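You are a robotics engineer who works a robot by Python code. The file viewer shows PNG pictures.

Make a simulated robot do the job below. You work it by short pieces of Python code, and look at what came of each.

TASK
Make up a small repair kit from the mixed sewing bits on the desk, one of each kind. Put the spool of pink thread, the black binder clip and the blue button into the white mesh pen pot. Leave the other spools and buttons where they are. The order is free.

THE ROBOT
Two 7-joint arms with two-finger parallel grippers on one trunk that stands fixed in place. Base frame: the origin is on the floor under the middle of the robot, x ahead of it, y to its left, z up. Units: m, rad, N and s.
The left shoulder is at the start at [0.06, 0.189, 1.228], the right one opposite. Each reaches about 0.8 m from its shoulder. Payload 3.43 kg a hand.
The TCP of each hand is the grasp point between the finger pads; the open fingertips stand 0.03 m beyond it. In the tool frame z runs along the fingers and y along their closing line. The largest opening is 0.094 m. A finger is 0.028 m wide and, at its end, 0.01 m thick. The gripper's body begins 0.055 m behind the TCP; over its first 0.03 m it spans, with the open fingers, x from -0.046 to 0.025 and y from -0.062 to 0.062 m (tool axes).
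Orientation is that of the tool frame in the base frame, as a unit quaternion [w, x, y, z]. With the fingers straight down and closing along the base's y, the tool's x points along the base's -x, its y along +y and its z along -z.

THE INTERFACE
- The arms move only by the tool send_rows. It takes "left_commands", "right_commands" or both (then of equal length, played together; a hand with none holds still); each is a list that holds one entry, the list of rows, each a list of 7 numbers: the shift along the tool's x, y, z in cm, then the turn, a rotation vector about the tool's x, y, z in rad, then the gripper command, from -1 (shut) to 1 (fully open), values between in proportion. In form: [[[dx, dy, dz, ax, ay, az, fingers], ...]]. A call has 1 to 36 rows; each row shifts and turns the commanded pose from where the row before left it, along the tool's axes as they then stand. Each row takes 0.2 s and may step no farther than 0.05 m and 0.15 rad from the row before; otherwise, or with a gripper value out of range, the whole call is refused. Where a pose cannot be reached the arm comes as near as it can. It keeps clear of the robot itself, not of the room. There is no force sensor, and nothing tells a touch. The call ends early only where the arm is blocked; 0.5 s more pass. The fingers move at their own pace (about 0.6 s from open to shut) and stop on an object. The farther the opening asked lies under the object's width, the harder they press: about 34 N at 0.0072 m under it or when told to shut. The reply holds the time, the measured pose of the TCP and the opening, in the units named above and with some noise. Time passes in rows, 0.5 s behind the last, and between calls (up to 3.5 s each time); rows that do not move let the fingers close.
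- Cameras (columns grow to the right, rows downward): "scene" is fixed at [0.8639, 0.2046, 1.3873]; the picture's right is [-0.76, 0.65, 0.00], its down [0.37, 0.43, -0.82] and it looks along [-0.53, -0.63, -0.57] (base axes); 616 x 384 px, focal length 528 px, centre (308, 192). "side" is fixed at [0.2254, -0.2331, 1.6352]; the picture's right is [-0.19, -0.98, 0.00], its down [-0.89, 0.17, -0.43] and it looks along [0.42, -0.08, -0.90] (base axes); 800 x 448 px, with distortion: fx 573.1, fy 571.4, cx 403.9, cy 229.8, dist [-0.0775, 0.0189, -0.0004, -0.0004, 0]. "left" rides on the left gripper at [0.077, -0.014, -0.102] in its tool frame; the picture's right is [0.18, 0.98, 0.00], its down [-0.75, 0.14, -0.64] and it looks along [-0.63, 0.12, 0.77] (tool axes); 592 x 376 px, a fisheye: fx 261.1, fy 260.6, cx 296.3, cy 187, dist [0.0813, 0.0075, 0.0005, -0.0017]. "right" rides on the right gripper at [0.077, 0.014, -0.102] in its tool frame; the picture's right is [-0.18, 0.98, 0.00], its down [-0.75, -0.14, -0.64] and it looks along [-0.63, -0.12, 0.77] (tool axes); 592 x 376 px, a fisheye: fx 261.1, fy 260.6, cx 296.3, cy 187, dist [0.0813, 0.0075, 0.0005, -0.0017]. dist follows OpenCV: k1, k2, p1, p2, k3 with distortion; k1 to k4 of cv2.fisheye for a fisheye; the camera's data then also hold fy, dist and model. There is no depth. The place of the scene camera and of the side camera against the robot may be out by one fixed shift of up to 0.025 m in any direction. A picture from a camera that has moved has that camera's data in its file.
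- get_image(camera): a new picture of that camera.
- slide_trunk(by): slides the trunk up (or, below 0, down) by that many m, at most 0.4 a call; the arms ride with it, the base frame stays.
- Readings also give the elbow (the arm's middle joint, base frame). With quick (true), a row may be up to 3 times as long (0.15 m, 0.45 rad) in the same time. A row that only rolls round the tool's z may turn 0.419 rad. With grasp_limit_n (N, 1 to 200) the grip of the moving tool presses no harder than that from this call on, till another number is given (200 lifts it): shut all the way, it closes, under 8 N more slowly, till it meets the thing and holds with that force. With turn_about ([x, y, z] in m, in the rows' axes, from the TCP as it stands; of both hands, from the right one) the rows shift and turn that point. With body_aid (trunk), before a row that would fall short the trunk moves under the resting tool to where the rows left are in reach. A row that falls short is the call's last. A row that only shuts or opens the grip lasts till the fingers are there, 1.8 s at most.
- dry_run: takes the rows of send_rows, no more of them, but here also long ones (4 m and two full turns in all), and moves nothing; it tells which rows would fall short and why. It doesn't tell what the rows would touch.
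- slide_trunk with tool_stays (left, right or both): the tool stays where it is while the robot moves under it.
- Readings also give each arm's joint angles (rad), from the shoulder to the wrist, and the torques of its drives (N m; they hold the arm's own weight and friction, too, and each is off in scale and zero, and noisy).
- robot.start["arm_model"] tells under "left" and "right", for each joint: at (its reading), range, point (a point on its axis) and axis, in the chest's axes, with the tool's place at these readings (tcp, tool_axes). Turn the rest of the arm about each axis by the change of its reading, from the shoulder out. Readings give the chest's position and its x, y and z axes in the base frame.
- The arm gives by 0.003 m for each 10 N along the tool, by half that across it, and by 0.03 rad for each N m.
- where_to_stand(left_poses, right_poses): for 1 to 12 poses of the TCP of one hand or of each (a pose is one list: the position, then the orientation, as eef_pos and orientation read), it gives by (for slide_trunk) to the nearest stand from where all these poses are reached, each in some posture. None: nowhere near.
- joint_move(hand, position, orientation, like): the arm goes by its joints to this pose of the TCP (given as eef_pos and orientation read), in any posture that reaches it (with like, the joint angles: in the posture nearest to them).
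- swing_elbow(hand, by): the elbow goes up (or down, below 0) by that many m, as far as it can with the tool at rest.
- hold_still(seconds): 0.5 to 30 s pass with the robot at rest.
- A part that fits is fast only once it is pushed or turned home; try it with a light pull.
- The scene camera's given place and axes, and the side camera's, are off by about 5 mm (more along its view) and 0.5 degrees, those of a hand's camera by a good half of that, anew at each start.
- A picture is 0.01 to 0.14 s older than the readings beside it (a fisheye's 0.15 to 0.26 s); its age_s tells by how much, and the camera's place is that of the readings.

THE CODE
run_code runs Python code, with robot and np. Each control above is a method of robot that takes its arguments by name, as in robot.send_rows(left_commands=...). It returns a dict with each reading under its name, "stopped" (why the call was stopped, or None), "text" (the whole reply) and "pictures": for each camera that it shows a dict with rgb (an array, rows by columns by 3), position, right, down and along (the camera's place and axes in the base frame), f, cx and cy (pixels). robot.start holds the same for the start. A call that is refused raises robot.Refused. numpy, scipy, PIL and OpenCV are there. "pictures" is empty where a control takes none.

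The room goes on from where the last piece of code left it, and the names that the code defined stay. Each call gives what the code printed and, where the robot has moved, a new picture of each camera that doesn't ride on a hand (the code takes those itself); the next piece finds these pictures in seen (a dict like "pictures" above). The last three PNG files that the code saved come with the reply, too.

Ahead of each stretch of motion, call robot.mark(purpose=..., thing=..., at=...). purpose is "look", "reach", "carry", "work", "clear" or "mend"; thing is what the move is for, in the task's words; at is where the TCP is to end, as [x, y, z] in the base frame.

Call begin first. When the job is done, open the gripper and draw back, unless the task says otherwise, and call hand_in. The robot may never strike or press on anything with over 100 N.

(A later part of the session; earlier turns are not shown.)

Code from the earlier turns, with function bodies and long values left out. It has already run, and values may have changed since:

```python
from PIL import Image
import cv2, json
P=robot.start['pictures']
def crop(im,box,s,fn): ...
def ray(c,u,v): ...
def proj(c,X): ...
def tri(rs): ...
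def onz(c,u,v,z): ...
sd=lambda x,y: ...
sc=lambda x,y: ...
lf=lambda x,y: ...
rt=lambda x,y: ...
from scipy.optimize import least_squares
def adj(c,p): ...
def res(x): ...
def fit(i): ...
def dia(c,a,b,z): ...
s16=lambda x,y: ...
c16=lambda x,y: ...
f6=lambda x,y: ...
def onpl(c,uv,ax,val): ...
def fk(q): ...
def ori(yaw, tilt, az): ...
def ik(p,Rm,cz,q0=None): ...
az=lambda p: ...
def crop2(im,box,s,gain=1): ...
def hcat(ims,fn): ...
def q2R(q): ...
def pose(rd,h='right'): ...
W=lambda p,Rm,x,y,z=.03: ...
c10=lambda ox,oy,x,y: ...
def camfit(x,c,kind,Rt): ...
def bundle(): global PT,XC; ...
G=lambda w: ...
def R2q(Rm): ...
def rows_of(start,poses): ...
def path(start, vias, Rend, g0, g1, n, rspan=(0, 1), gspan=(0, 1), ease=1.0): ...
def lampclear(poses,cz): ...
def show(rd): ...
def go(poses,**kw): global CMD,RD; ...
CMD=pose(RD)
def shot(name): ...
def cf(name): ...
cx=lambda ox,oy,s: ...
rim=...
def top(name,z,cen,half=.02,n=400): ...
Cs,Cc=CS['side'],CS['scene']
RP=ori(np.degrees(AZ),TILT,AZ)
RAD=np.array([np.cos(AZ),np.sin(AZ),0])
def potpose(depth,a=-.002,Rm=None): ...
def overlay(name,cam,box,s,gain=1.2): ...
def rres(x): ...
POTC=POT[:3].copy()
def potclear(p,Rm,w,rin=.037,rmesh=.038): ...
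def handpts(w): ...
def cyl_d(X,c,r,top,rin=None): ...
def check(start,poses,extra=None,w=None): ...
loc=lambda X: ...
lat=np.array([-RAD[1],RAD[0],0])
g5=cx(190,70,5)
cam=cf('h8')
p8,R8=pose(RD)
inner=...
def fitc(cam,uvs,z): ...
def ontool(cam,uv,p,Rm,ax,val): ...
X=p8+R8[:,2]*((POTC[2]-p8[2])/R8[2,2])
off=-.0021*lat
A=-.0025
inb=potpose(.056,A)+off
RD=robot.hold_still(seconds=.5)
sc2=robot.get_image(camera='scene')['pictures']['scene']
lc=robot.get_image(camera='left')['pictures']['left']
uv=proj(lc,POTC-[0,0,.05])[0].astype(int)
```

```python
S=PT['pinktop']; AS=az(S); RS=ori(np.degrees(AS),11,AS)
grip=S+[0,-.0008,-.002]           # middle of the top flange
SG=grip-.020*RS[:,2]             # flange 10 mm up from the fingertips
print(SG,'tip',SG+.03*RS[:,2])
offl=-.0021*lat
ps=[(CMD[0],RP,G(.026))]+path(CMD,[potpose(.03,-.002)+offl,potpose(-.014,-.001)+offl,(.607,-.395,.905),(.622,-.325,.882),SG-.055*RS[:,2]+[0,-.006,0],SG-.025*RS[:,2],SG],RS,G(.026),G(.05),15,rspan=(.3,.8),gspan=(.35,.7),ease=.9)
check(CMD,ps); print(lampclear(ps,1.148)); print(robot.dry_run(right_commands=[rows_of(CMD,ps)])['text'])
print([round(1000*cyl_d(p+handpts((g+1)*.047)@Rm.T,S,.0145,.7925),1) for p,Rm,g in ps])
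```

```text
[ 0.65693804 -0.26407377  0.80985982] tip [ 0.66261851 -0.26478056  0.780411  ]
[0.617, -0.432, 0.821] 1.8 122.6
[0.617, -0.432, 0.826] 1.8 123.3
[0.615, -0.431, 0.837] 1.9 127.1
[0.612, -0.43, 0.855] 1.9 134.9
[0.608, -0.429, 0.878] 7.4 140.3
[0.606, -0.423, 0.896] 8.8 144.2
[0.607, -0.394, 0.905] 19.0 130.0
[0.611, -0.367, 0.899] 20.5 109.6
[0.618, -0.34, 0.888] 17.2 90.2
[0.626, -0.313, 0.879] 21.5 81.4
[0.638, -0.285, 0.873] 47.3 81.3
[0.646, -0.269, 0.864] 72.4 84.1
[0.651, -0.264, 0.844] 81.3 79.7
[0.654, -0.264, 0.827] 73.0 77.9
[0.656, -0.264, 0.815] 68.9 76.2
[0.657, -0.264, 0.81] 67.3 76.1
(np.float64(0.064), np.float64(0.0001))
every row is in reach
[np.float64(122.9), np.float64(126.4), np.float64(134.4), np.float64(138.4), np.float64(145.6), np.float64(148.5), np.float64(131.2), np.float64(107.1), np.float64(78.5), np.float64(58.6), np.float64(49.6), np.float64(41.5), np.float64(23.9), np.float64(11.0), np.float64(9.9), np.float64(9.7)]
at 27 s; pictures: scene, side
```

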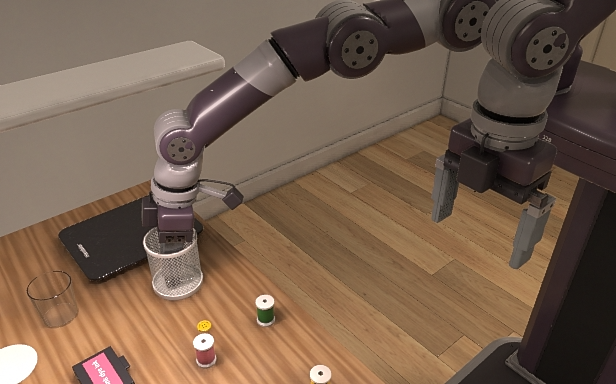

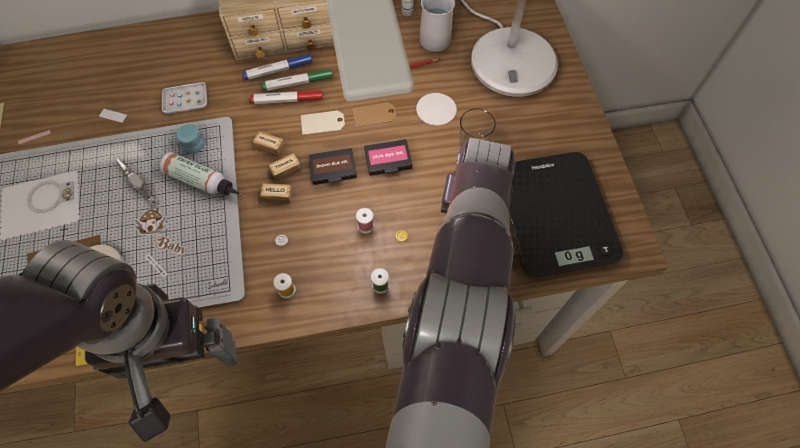

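```python
ps=[(CMD[0],RP,G(.026))]+path(CMD,[potpose(.03,-.002)+offl,potpose(-.014,-.001)+offl,(.598,-.395,.902),(.600,-.338,.880),(.626,-.285,.857),SG-.03*RS[:,2]+[0,-.002,0],SG],RS,G(.026),G(.05),15,rspan=(.3,.8),gspan=(.42,.75),ease=.9)
check(CMD,ps); lc_=lampclear(ps,1.148); print(lc_); dr=robot.dry_run(right_commands=[rows_of(CMD,ps)])['text']; print(dr)
sp=[round(1000*float(cyl_d(p+handpts((g+1)*.047)@Rm.T,S,.0145,.7925)),1) for p,Rm,g in ps]; print(sp)
assert lc_[0]>=.073 and min(sp)>7 and 'every row' in dr
robot.mark(purpose='clear',thing='black binder clip',at=[float(a) for a in potpose(-.014)])
go(ps[:1])
assert RD['right_finger_gap']<.028
robot.mark(purpose='reach',thing='spool of pink thread',at=[float(a) for a in SG])
go(ps[1:])
c=shot('h10'); crop2(c['rgb'],(190,40,430,250),5,1.2).save('a.png')
sd2=robot.get_image(camera='side')['pictures']['side']; sc2=robot.get_image(camera='scene')['pictures']['scene']
hcat([crop2(sd2['rgb'],(430,175,510,265),9),crop2(sc2['rgb'],(135,210,215,310),8)],'b.png')
```

```text
[0.617, -0.432, 0.821] 1.8 122.6
[0.617, -0.432, 0.826] 1.8 123.3
[0.615, -0.431, 0.837] 1.8 127.0
[0.612, -0.43, 0.854] 2.0 134.7
[0.609, -0.429, 0.878] 8.1 140.4
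[0.604, -0.424, 0.894] 8.9 144.4
[0.598, -0.395, 0.902] 17.2 125.6
[0.598, -0.369, 0.895] 17.9 102.8
[0.6, -0.342, 0.882] 13.9 77.3
[0.606, -0.317, 0.872] 17.6 62.9
[0.619, -0.294, 0.862] 39.6 62.0
[0.634, -0.277, 0.852] 59.7 64.6
[0.65, -0.266, 0.842] 75.3 72.4
[0.655, -0.265, 0.829] 72.9 79.2
[0.657, -0.264, 0.816] 68.8 77.3
[0.657, -0.264, 0.81] 67.3 76.1
(np.float64(0.074), np.float64(0.0002))
every row is in reach
[122.9, 126.4, 134.2, 138.2, 145.1, 149.1, 133.6, 110.9, 81.7, 57.8, 42.6, 30.8, 20.8, 11.1, 9.6, 9.7]
stopped None t 28.0 p [ 0.6178 -0.4315  0.8206] err mm [0.4 0.7 0.1] rot err [0.003  0.0012 0.0002] gap 0.0279 
 q [0.41, 1.468, 0.044, 0.623, 0.002, 0.813, -0.003] tau [-0.5, -18.12, -11.03, -4.56, -0.04, -0.25, -0.01] chest [0.0029, -0.0016, 1.1485]
stopped None t 31.4 p [ 0.6552 -0.2613  0.8091] err mm [-1.7  2.8 -0.8] rot err [-0.0025 -0.0004  0.003 ] gap 0.0503 
 q [0.12, 1.447, 0.082, 0.653, -0.007, 0.766, 0.005] tau [-0.25, -17.66, -11.24, -4.8, -0.01, -0.15, -0.03] chest [0.0037, -0.0009, 1.1491]
at 31 s; pictures: scene, side, a.png, b.png
```

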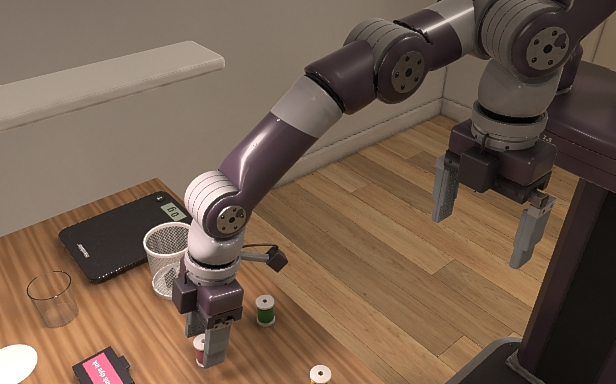

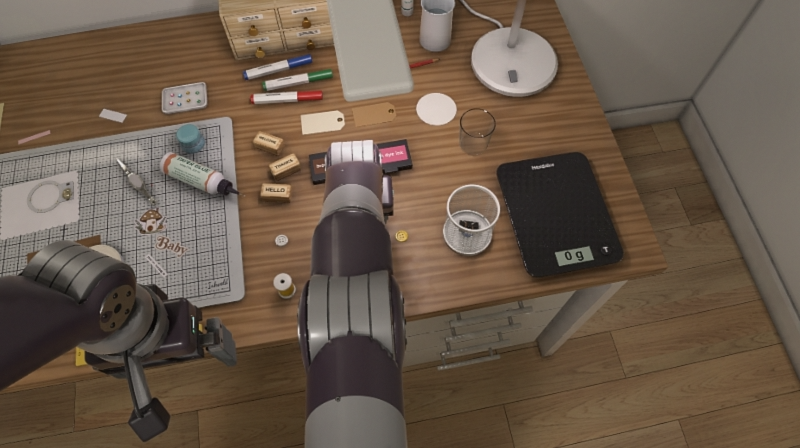

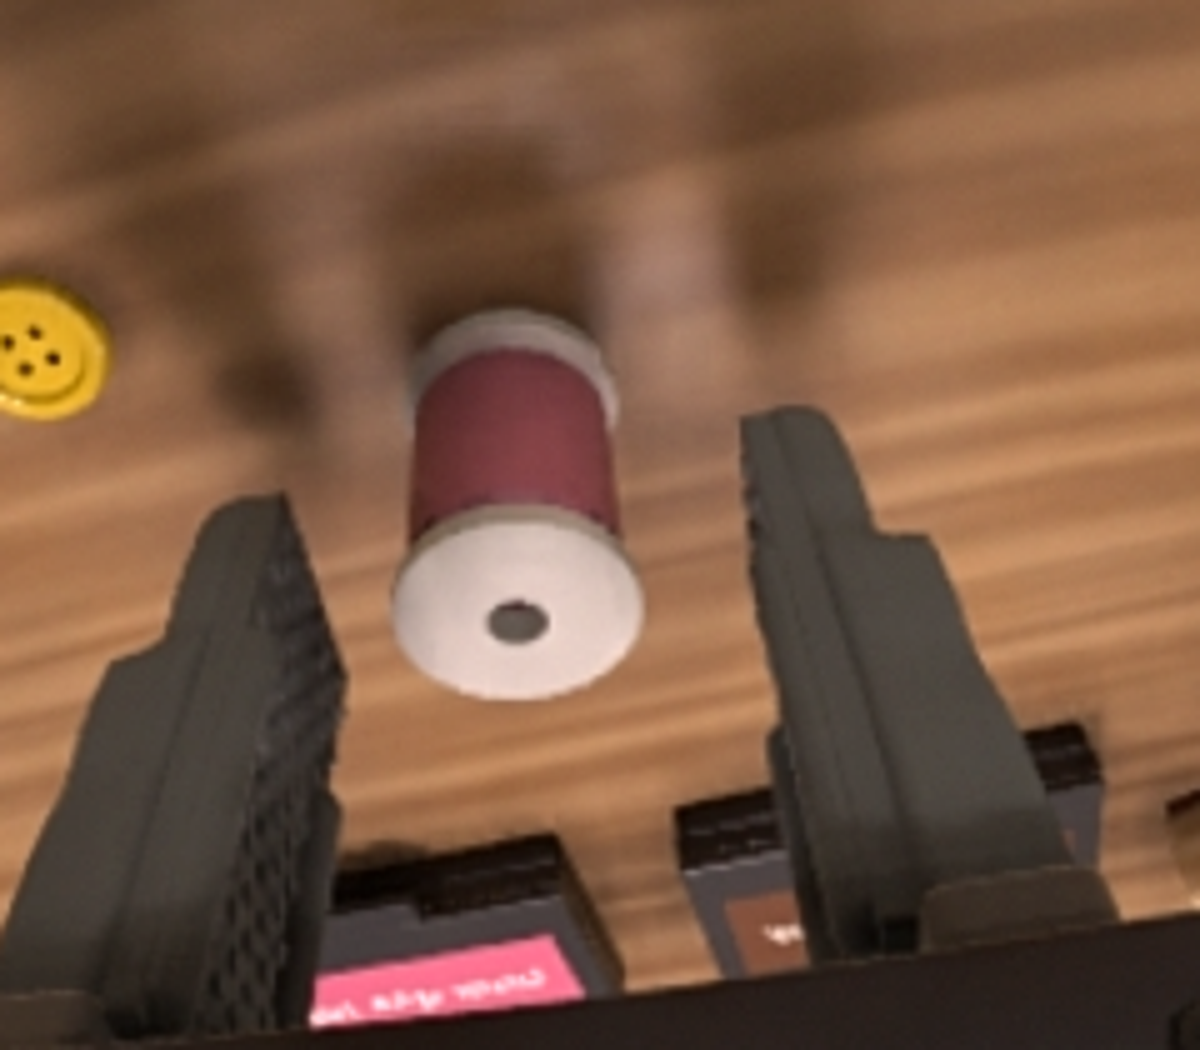

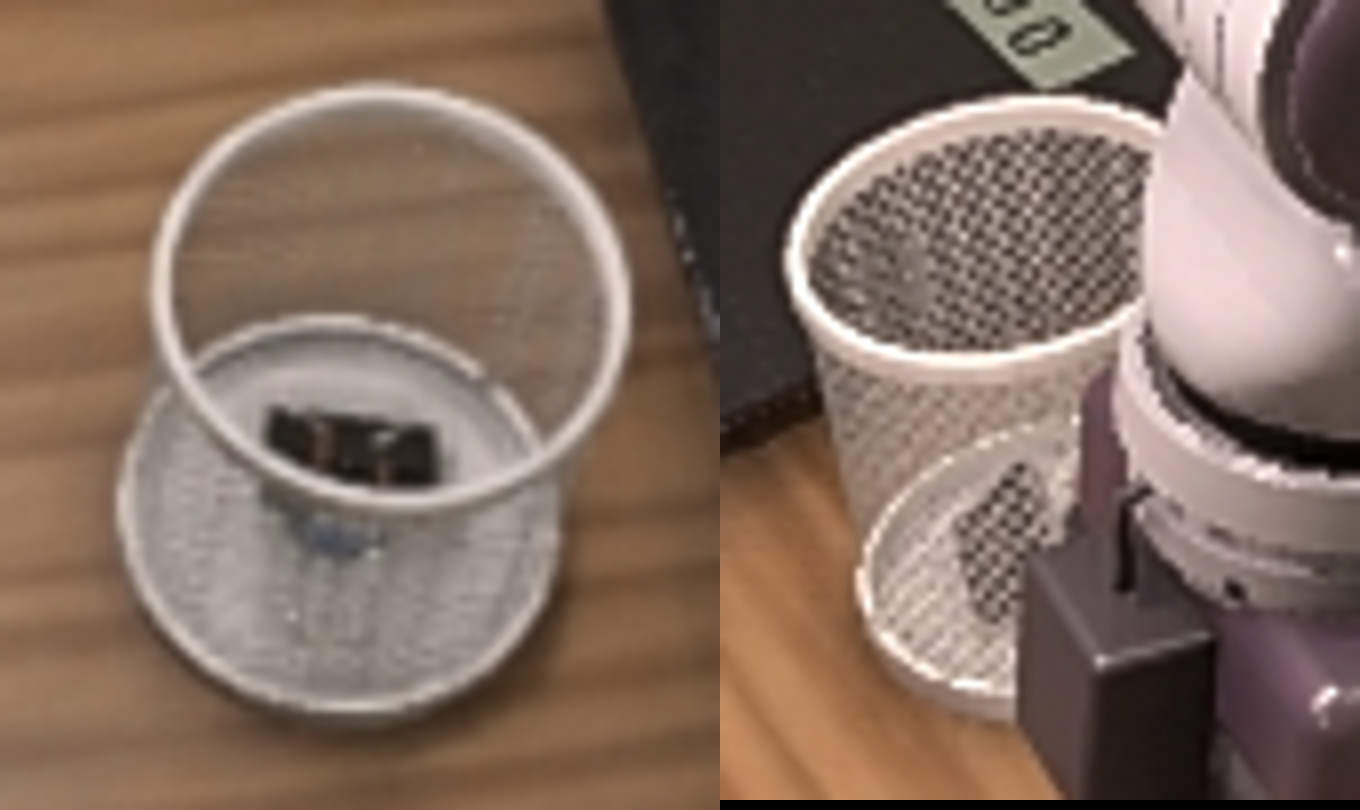

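```python
cam=cf('h10'); p10,R10=pose(RD); j5=cx(190,40,5)
X=onz(cam,*j5(518,621),.7922); print('spool in tool',(1000*R10.T@(X-p10)).round(1),X.round(4))
print('tips',ontool(cam,j5(741,418),p10,R10,2,.03),ontool(cam,j5(283,493),p10,R10,2,.03))
q9=cx(430,175,9)
new=[q9(*a) for a in [(160,285),(380,92),(620,305),(405,503),(222,152),(553,157),(230,428),(552,443)]]
print('old',fitc(Cs,rim['side'],.846),'new',fitc(Cs,new,.846))
for n,uv in[('mouthL',(268,406)),('mouthR',(440,427))]:
    X=onz(Cs,*q9(*uv),.757); print(n,((X-POTC)@RAD).round(4),((X-POTC)@lat).round(4))
# pot shift by image difference
a=cv2.cvtColor(P['side']['rgb'],cv2.COLOR_RGB2GRAY).astype(np.float32); b=cv2.cvtColor(sd2['rgb'],cv2.COLOR_RGB2GRAY).astype(np.float32)
for nm,(x0,y0,x1,y1) in {'rim':(440,178,505,212),'scale':(500,140,600,200)}.items():
    w=np.eye(2,3,dtype=np.float32); _,w=cv2.findTransformECC(a[y0:y1,x0:x1],b[y0:y1,x0:x1],w,cv2.MOTION_TRANSLATION); print(nm,w[:,2])
    d=onz(Cs,473+w[0,2],207+w[1,2],.846)-onz(Cs,473,207,.846); print((1000*d@RAD).round(1),(1000*d@lat).round(1))
```

```text
spool in tool [-2.2 -1.6 17.6] [ 0.6605 -0.2636  0.7922]
tips [11.7 25.6 30. ] [ 11.7 -26.1  30. ]
old (array([ 0.61594613, -0.42874535,  0.03925101]), array([ 0.4,  0. , -0.2,  0.7, -0.4,  0.4, -0.4, -0.5])) new (array([ 0.61506695, -0.42944653,  0.03940187]), array([ 0.3,  0.1, -0.1,  0.9, -0.3,  0.3, -0.5, -0.6]))
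mouthL 0.0187 0.016
mouthR 0.0213 -0.0165
rim [0.6430228 0.5350497]
-0.7 -1.1
scale [-0.3334779   0.04276456]
-0.2 0.5
at 31 s; pictures: none, as the robot has not moved
```

```python
tg=SG+RS@np.array([-.0008,-.0014,-.003])
go([(tg,RS,G(.04)),(tg,RS,-1)],grasp_limit_n=10)
c=shot('h11'); crop2(c['rgb'],(190,40,430,250),5,1.2).save('a.png')
POTC=POTC-.0006*RAD-.0018*lat
p11,R11=pose(RD); t=np.linspace(0,2*np.pi,16,endpoint=False)
spool=np.array([RS.T@(np.array([S[0]+.0145*np.cos(a),S[1]+.0145*np.sin(a),z])-tg) for a in t for z in(.7507,.76,.77,.78,.792)])
A=.0035; end=potpose(.024,A)
print('spool bottom at end',(end+spool@RP.T)[:,2].min(),'centre rad',((end+spool@RP.T).mean(0)-POTC)@RAD)
ps=path(CMD,[tg+[-.004,-.001,.024],(.620,-.295,.862),(.588,-.352,.905),(.592,-.402,.926),potpose(-.043,A+.003),potpose(-.01,A),end],RP,-1,-1,17,rspan=(.1,.65),ease=.9)
check(CMD,ps,spool,.028); print(lampclear(ps,1.148)); print(robot.dry_run(right_commands=[rows_of(CMD,ps)])['text'])
check((end,RP),[(end,RP,G(.034))])
```

```text
stopped None t 33.4 p [ 0.6554 -0.2638  0.8132] err mm [-1.6  1.7  0.2] rot err [-0.0023  0.0016  0.003 ] gap 0.027 
 q [0.122, 1.443, 0.08, 0.653, -0.005, 0.773, 0.0] tau [-0.34, -17.45, -10.44, -4.09, 0.01, -0.17, 0.0] chest [0.0037, -0.001, 1.1491]
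spool bottom at end 0.7902774847194219 centre rad 0.005945384708512642
[0.657, -0.266, 0.818] 68.4 77.0
[0.655, -0.266, 0.828] 70.2 78.3
[0.652, -0.267, 0.839] 73.9 76.4
[0.641, -0.275, 0.849] 77.1 65.7
[0.625, -0.289, 0.858] 72.1 52.1
[0.612, -0.305, 0.87] 58.1 47.4
[0.599, -0.322, 0.884] 40.8 48.0
[0.589, -0.342, 0.899] 32.4 57.2
[0.588, -0.363, 0.911] 16.3 75.5
[0.59, -0.388, 0.923] 9.0 99.2
[0.596, -0.411, 0.925] 14.4 123.9
[0.608, -0.428, 0.919] 14.7 143.5
[0.61, -0.429, 0.899] 19.5 148.8
[0.612, -0.429, 0.88] 10.7 145.7
[0.614, -0.43, 0.866] 7.3 143.1
[0.616, -0.431, 0.857] 6.0 142.2
[0.617, -0.432, 0.853] 5.3 141.4
(np.float64(0.069), np.float64(0.0001))
every row is in reach
[0.617, -0.432, 0.853] 3.0 139.6
at 33 s; pictures: scene, side, a.png
```

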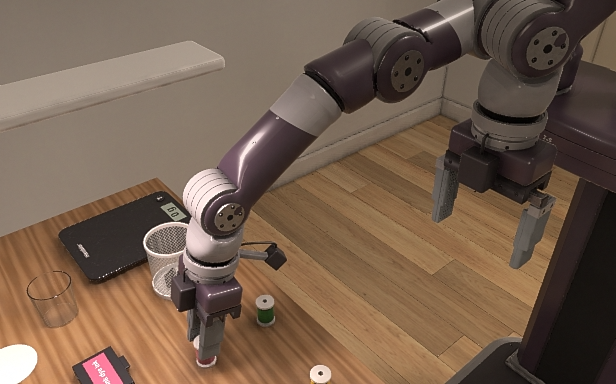

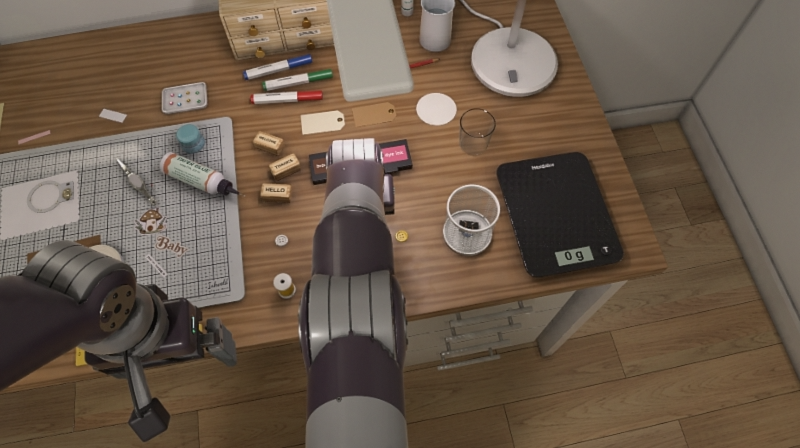

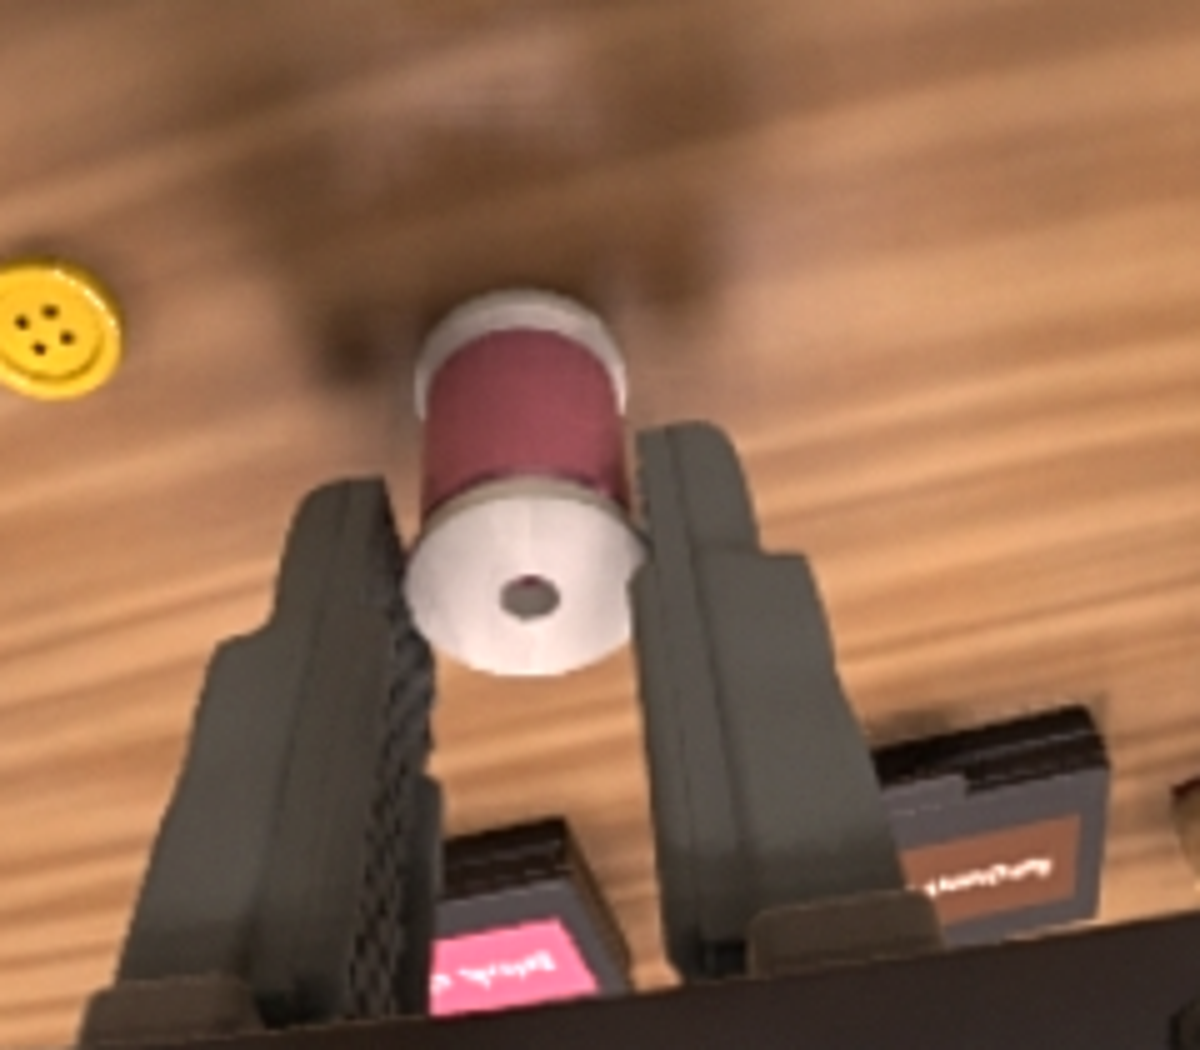

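```python
ps=path(CMD,[tg+[-.004,-.001,.022],(.615,-.292,.862),(.577,-.348,.908),(.586,-.400,.929),potpose(-.045,A+.002),potpose(-.01,A),end],RP,-1,-1,17,rspan=(.1,.65),ease=.9)
check(CMD,ps,spool,.028); lc_=lampclear(ps,1.148); print(lc_); dr=robot.dry_run(right_commands=[rows_of(CMD,ps)])['text']; print(dr)
assert lc_[0]>=.069 and 'every row' in dr
robot.mark(purpose='carry',thing='spool of pink thread',at=[float(a) for a in end])
go(ps)
c=shot('h12'); overlay('h12',cf('h12'),(170,30,430,280),4).save('a.png')
sc2=robot.get_image(camera='scene')['pictures']['scene']; crop2(sc2['rgb'],(120,180,230,310),8).save('b.png')
```

```text
[0.657, -0.266, 0.818] 68.4 77.0
[0.655, -0.266, 0.829] 70.2 78.2
[0.65, -0.268, 0.839] 73.7 74.9
[0.637, -0.275, 0.849] 76.7 61.8
[0.619, -0.288, 0.859] 72.6 46.2
[0.604, -0.302, 0.872] 59.7 40.7
[0.589, -0.319, 0.887] 45.1 41.7
[0.578, -0.339, 0.902] 39.1 52.7
[0.578, -0.362, 0.916] 22.3 73.1
[0.582, -0.387, 0.927] 14.8 98.1
[0.592, -0.411, 0.928] 17.8 123.8
[0.606, -0.427, 0.921] 16.6 143.7
[0.609, -0.428, 0.901] 18.8 149.2
[0.612, -0.429, 0.881] 11.4 145.9
[0.614, -0.43, 0.867] 7.3 143.3
[0.616, -0.431, 0.857] 6.0 142.3
[0.617, -0.432, 0.853] 5.3 141.4
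(np.float64(0.072), np.float64(0.0))
every row is in reach
stopped None t 37.2 p [ 0.6166 -0.4288  0.8528] err mm [-0.2  2.8  0.3] rot err [-0.0021 -0.0018  0.0038] gap 0.027 
 q [0.407, 1.344, 0.098, 0.691, 0.0, 0.813, -0.003] tau [-0.17, -18.05, -11.07, -4.64, -0.01, -0.29, -0.05] chest [0.0034, -0.0019, 1.1476]
at 37 s; pictures: scene, side, a.png, b.png
```

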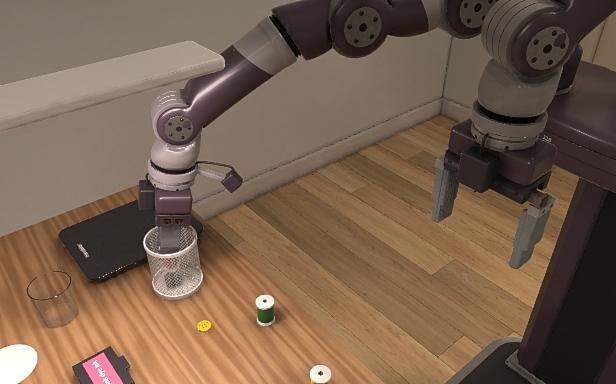

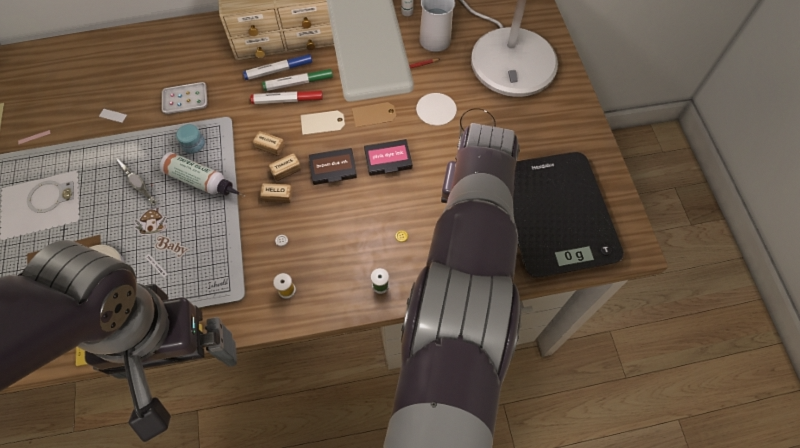

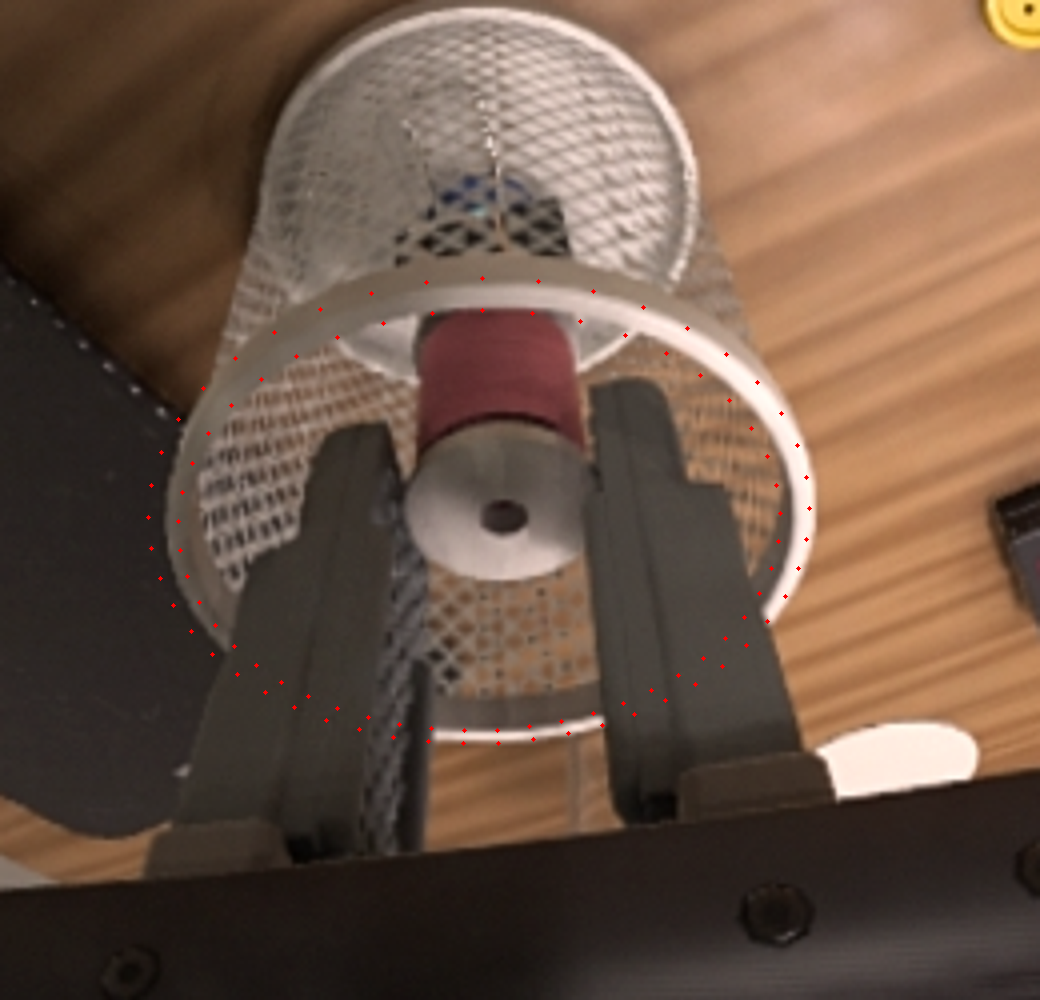

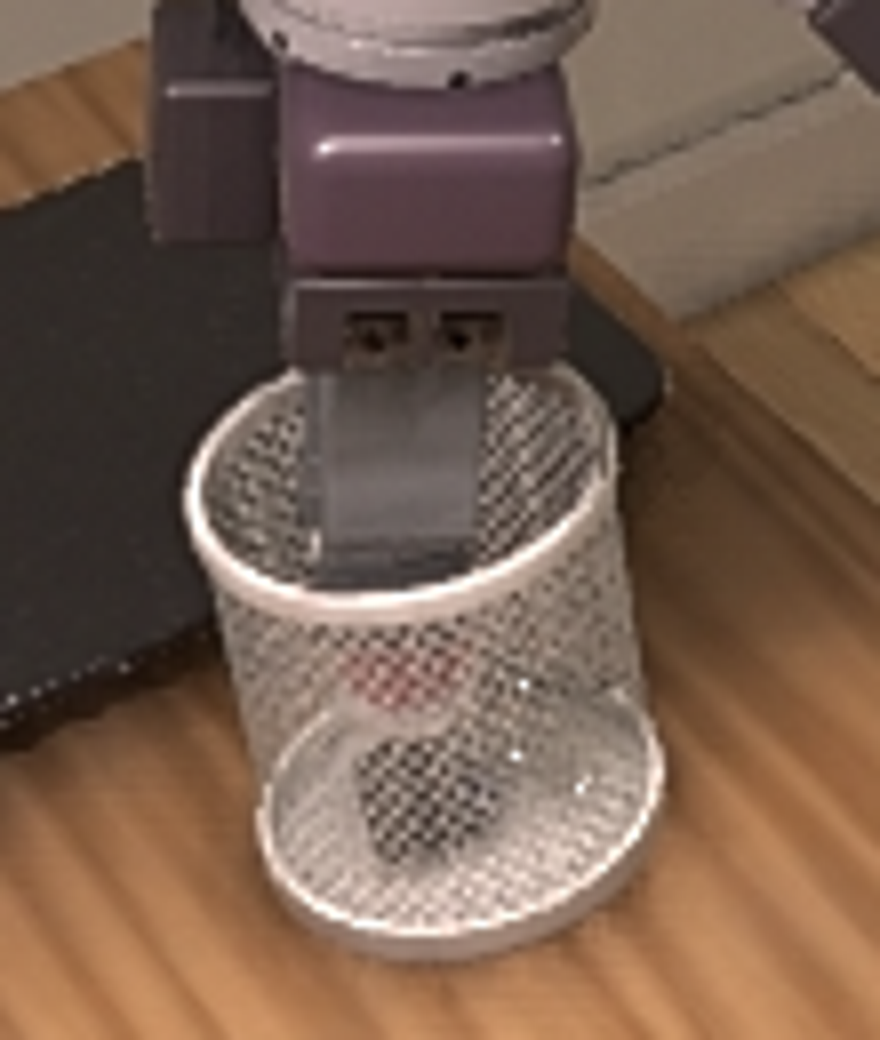

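```python
home=np.array([.47,-.44,.98]); RH=ori(-15,0,0)
ps=path(CMD,[potpose(-.015,.003),(.585,-.424,.925),(.53,-.43,.962),home],RH,G(.033),1,10,rspan=(.3,1),gspan=(.35,.9),ease=.9)
check(CMD,ps); lc_=lampclear(ps,1.148); print(lc_); dr=robot.dry_run(right_commands=[rows_of(CMD,ps)])['text']; print(dr)
assert lc_[0]>=.075 and 'every row' in dr
robot.mark(purpose='clear',thing='spool of pink thread',at=[float(a) for a in home])
go([(end,RP,G(.033)),(end,RP,G(.033))])
assert RD['right_finger_gap']>.0305
c=shot('h13'); crop2(c['rgb'],(170,30,430,280),4,1.2).save('c.png')
go(ps)
sd2=robot.get_image(camera='side')['pictures']['side']; sc2=robot.get_image(camera='scene')['pictures']['scene']
hcat([crop2(sd2['rgb'],(430,175,510,265),9),crop2(sc2['rgb'],(135,210,215,310),8)],'b.png')
c=shot('h14'); crop2(c['rgb'],(140,60,460,280),4,1.2).save('a.png')
```

```text
[0.616, -0.431, 0.86] 3.4 140.5
[0.614, -0.43, 0.877] 4.0 142.1
[0.607, -0.428, 0.898] 9.3 145.2
[0.589, -0.424, 0.921] 25.0 149.7
[0.567, -0.425, 0.941] 46.7 152.5
[0.541, -0.429, 0.957] 68.6 156.6
[0.516, -0.432, 0.968] 86.5 164.5
[0.494, -0.436, 0.975] 103.1 175.9
[0.477, -0.439, 0.979] 117.9 186.6
[0.47, -0.44, 0.98] 128.0 193.1
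(np.float64(0.094), np.float64(0.0008))
every row is in reach
stopped None t 38.0 p [ 0.6163 -0.4284  0.8525] err mm [-0.5  3.2 -0. ] rot err [-0.0017  0.0001  0.0038] gap 0.0332 
 q [0.407, 1.344, 0.098, 0.691, 0.0, 0.813, -0.005] tau [-0.11, -17.84, -11.23, -4.75, -0.04, -0.21, -0.03] chest [0.0032, -0.0018, 1.1476]
stopped None t 40.5 p [ 0.4685 -0.4374  0.9801] err mm [-1.5  2.6  0.1] rot err [ 0.0017 -0.0022 -0.0011] gap 0.0936 
 q [0.546, 0.665, 0.288, 1.328, 0.003, 0.855, -0.288] tau [-0.35, -13.82, -10.13, -4.22, -0.1, 0.07, -0.01] chest [0.0017, -0.0017, 1.1477]
at 40 s; pictures: scene, side, c.png, b.png, a.png
```

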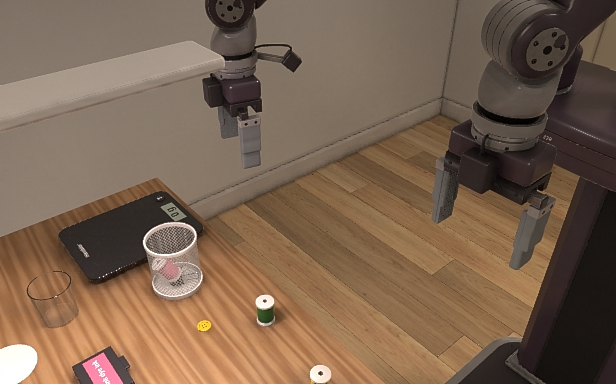

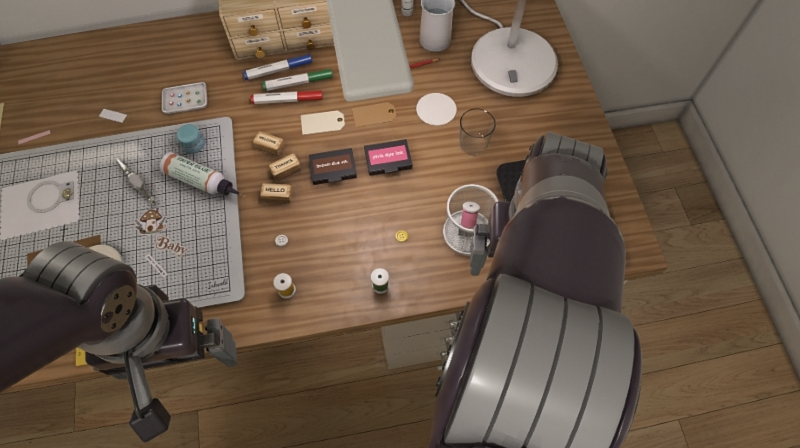

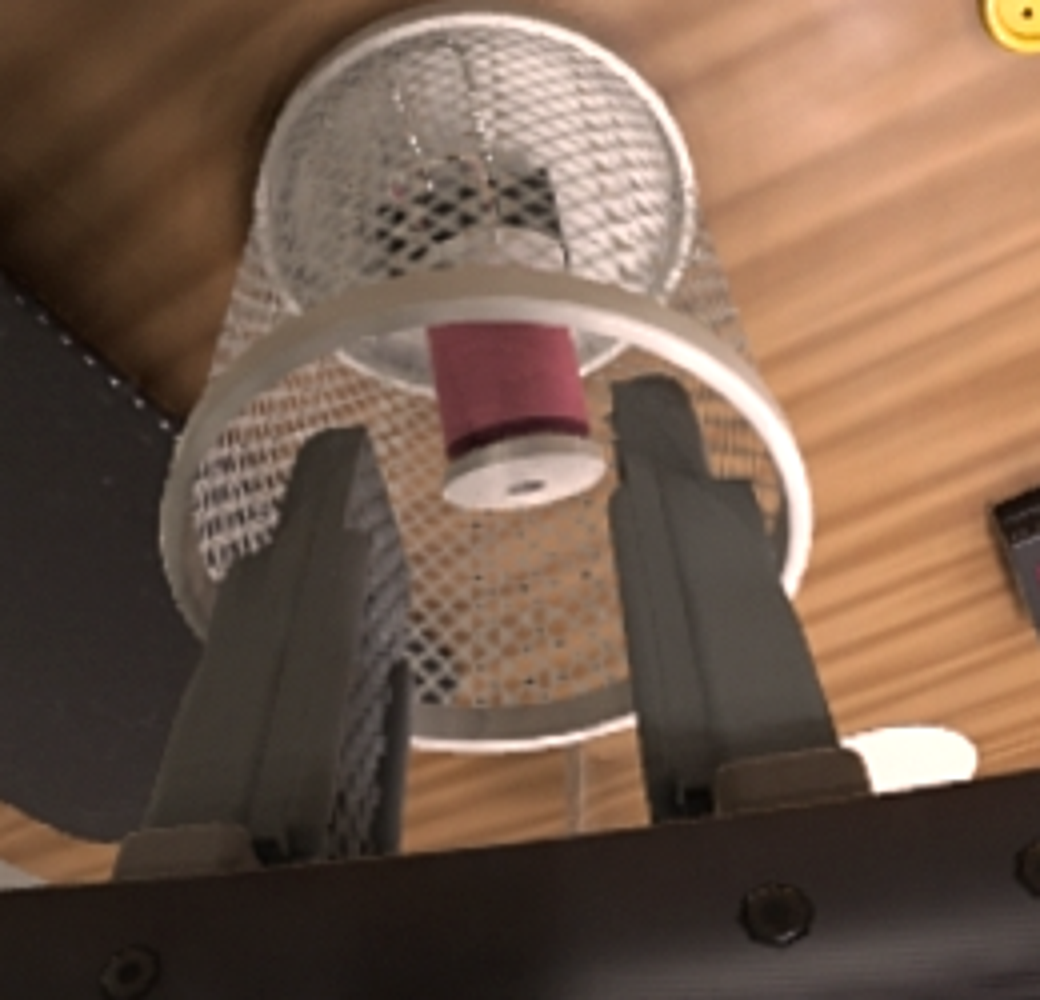

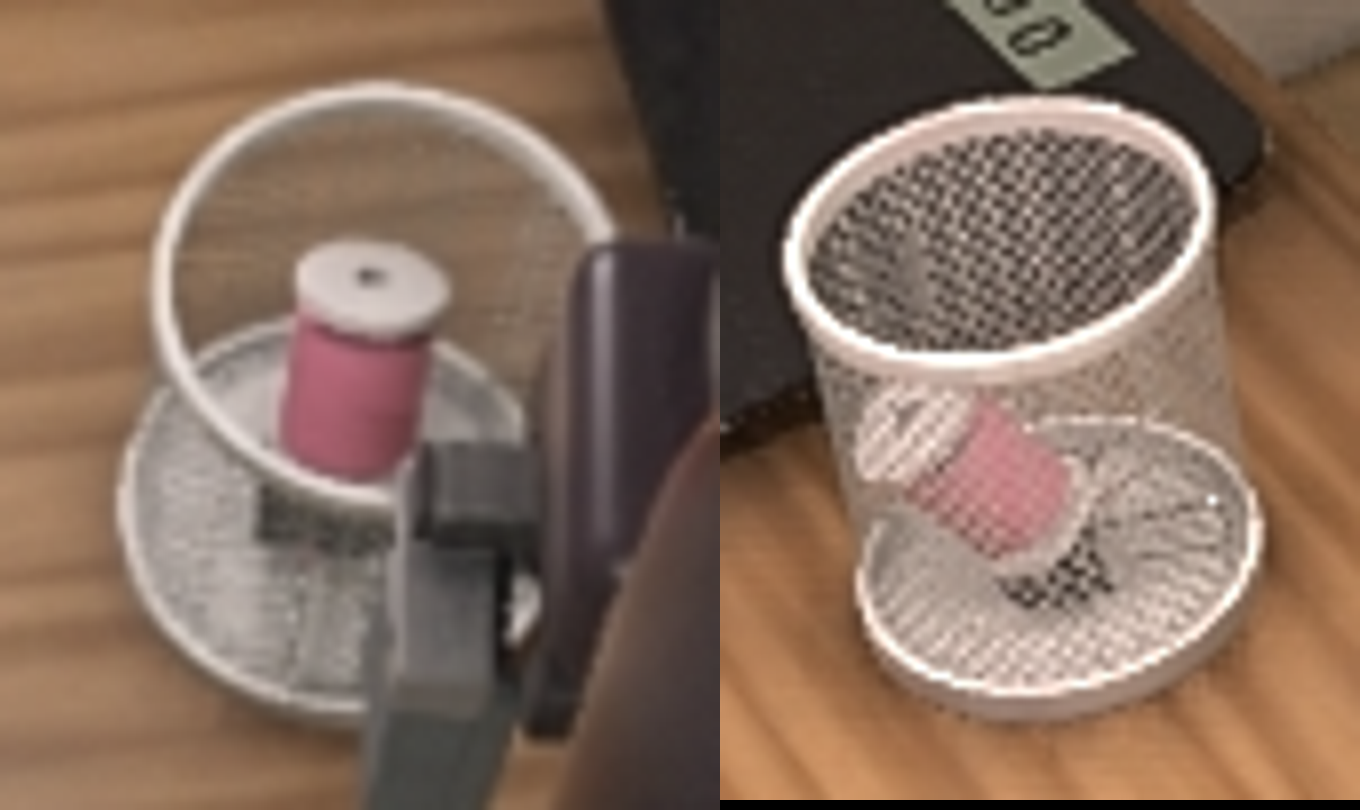

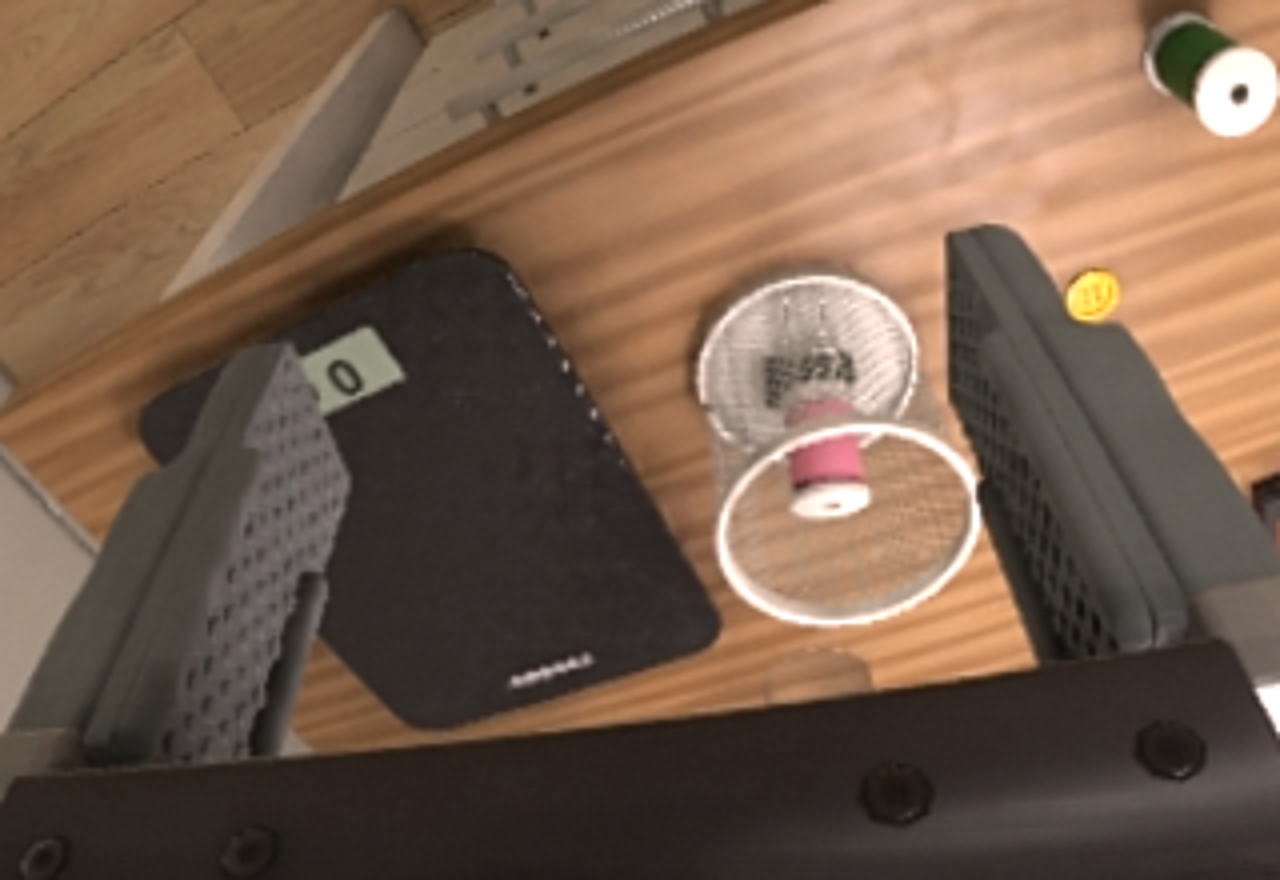

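```python
RD=robot.hold_still(seconds=2)
sd3=robot.get_image(camera='side')['pictures']['side']; sc3=robot.get_image(camera='scene')['pictures']['scene']; c=shot('h15'); lc=robot.get_image(camera='left')['pictures']['left']
def around(cam,h,s,g=1.3):
    uv=proj(cam,np.r_[POTC[:2],.76])[0].astype(int); return crop2(cam['rgb'],(uv[0]-h,uv[1]-h,uv[0]+h,uv[1]+h),s,g)
hcat([around(sc3,25,10),around(c,25,10),around(lc,25,10)],'a.png')
d=np.abs(cv2.GaussianBlur(sd3['rgb'].astype(np.float32),(3,3),0)-cv2.GaussianBlur(P['side']['rgb'].astype(np.float32),(3,3),0)).max(2)
Image.fromarray(np.clip(d*4,0,255).astype(np.uint8)).resize((1600,896)).save('b.png')
```

```text
at 42 s; pictures: scene, side, a.png, b.png
```

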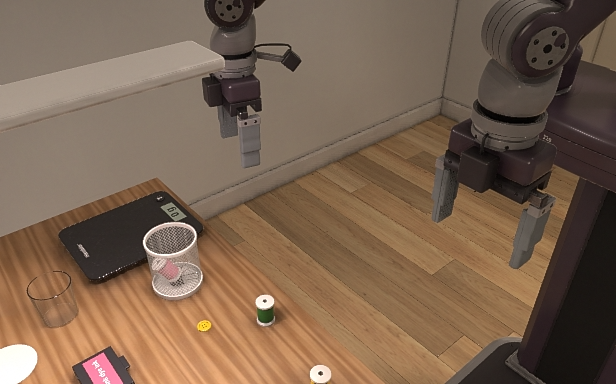

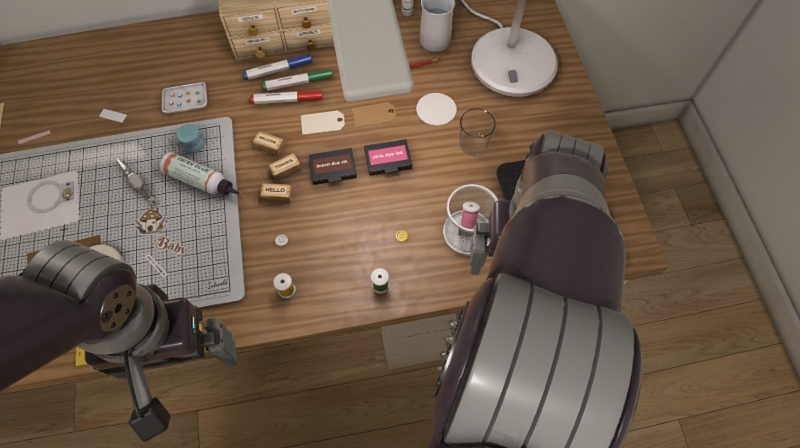

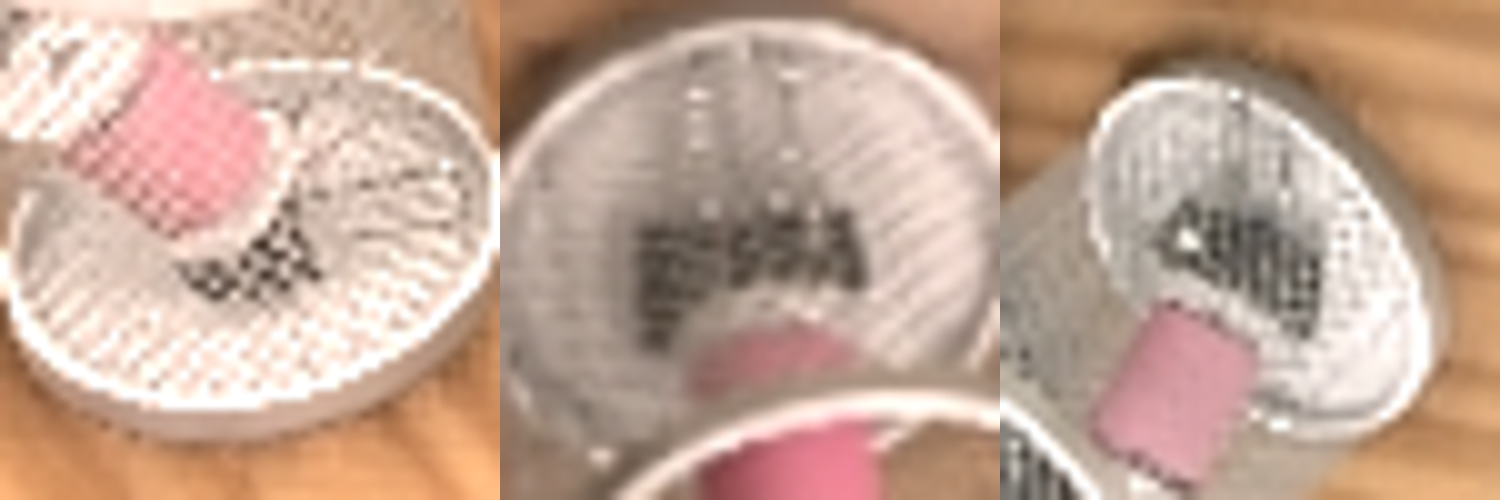

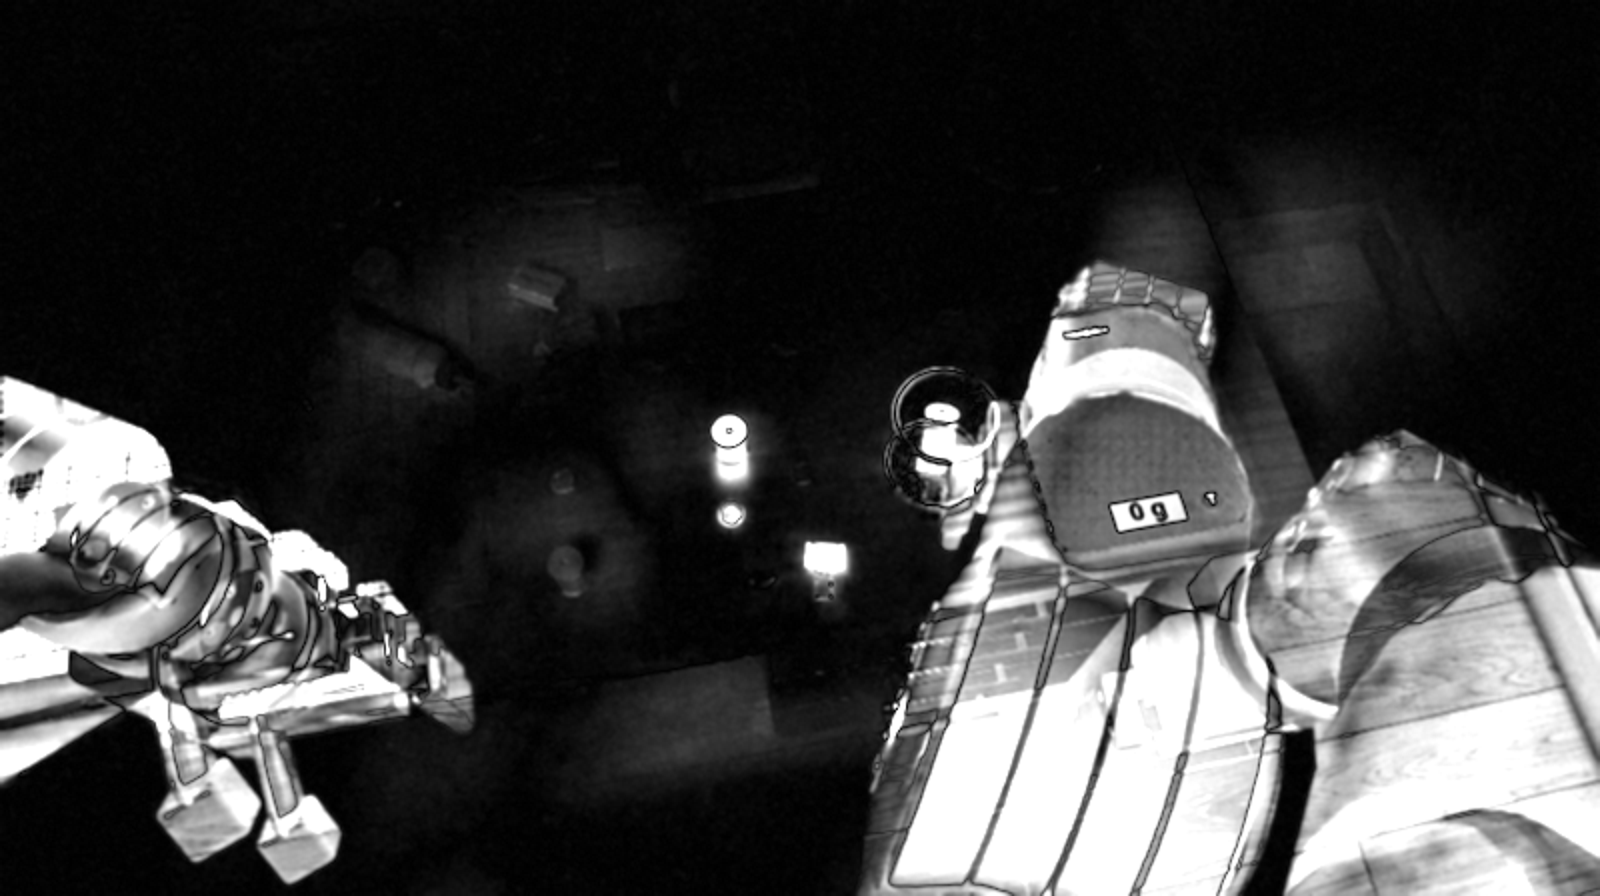

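Request:
hand_in()

```text
Handed in.
```

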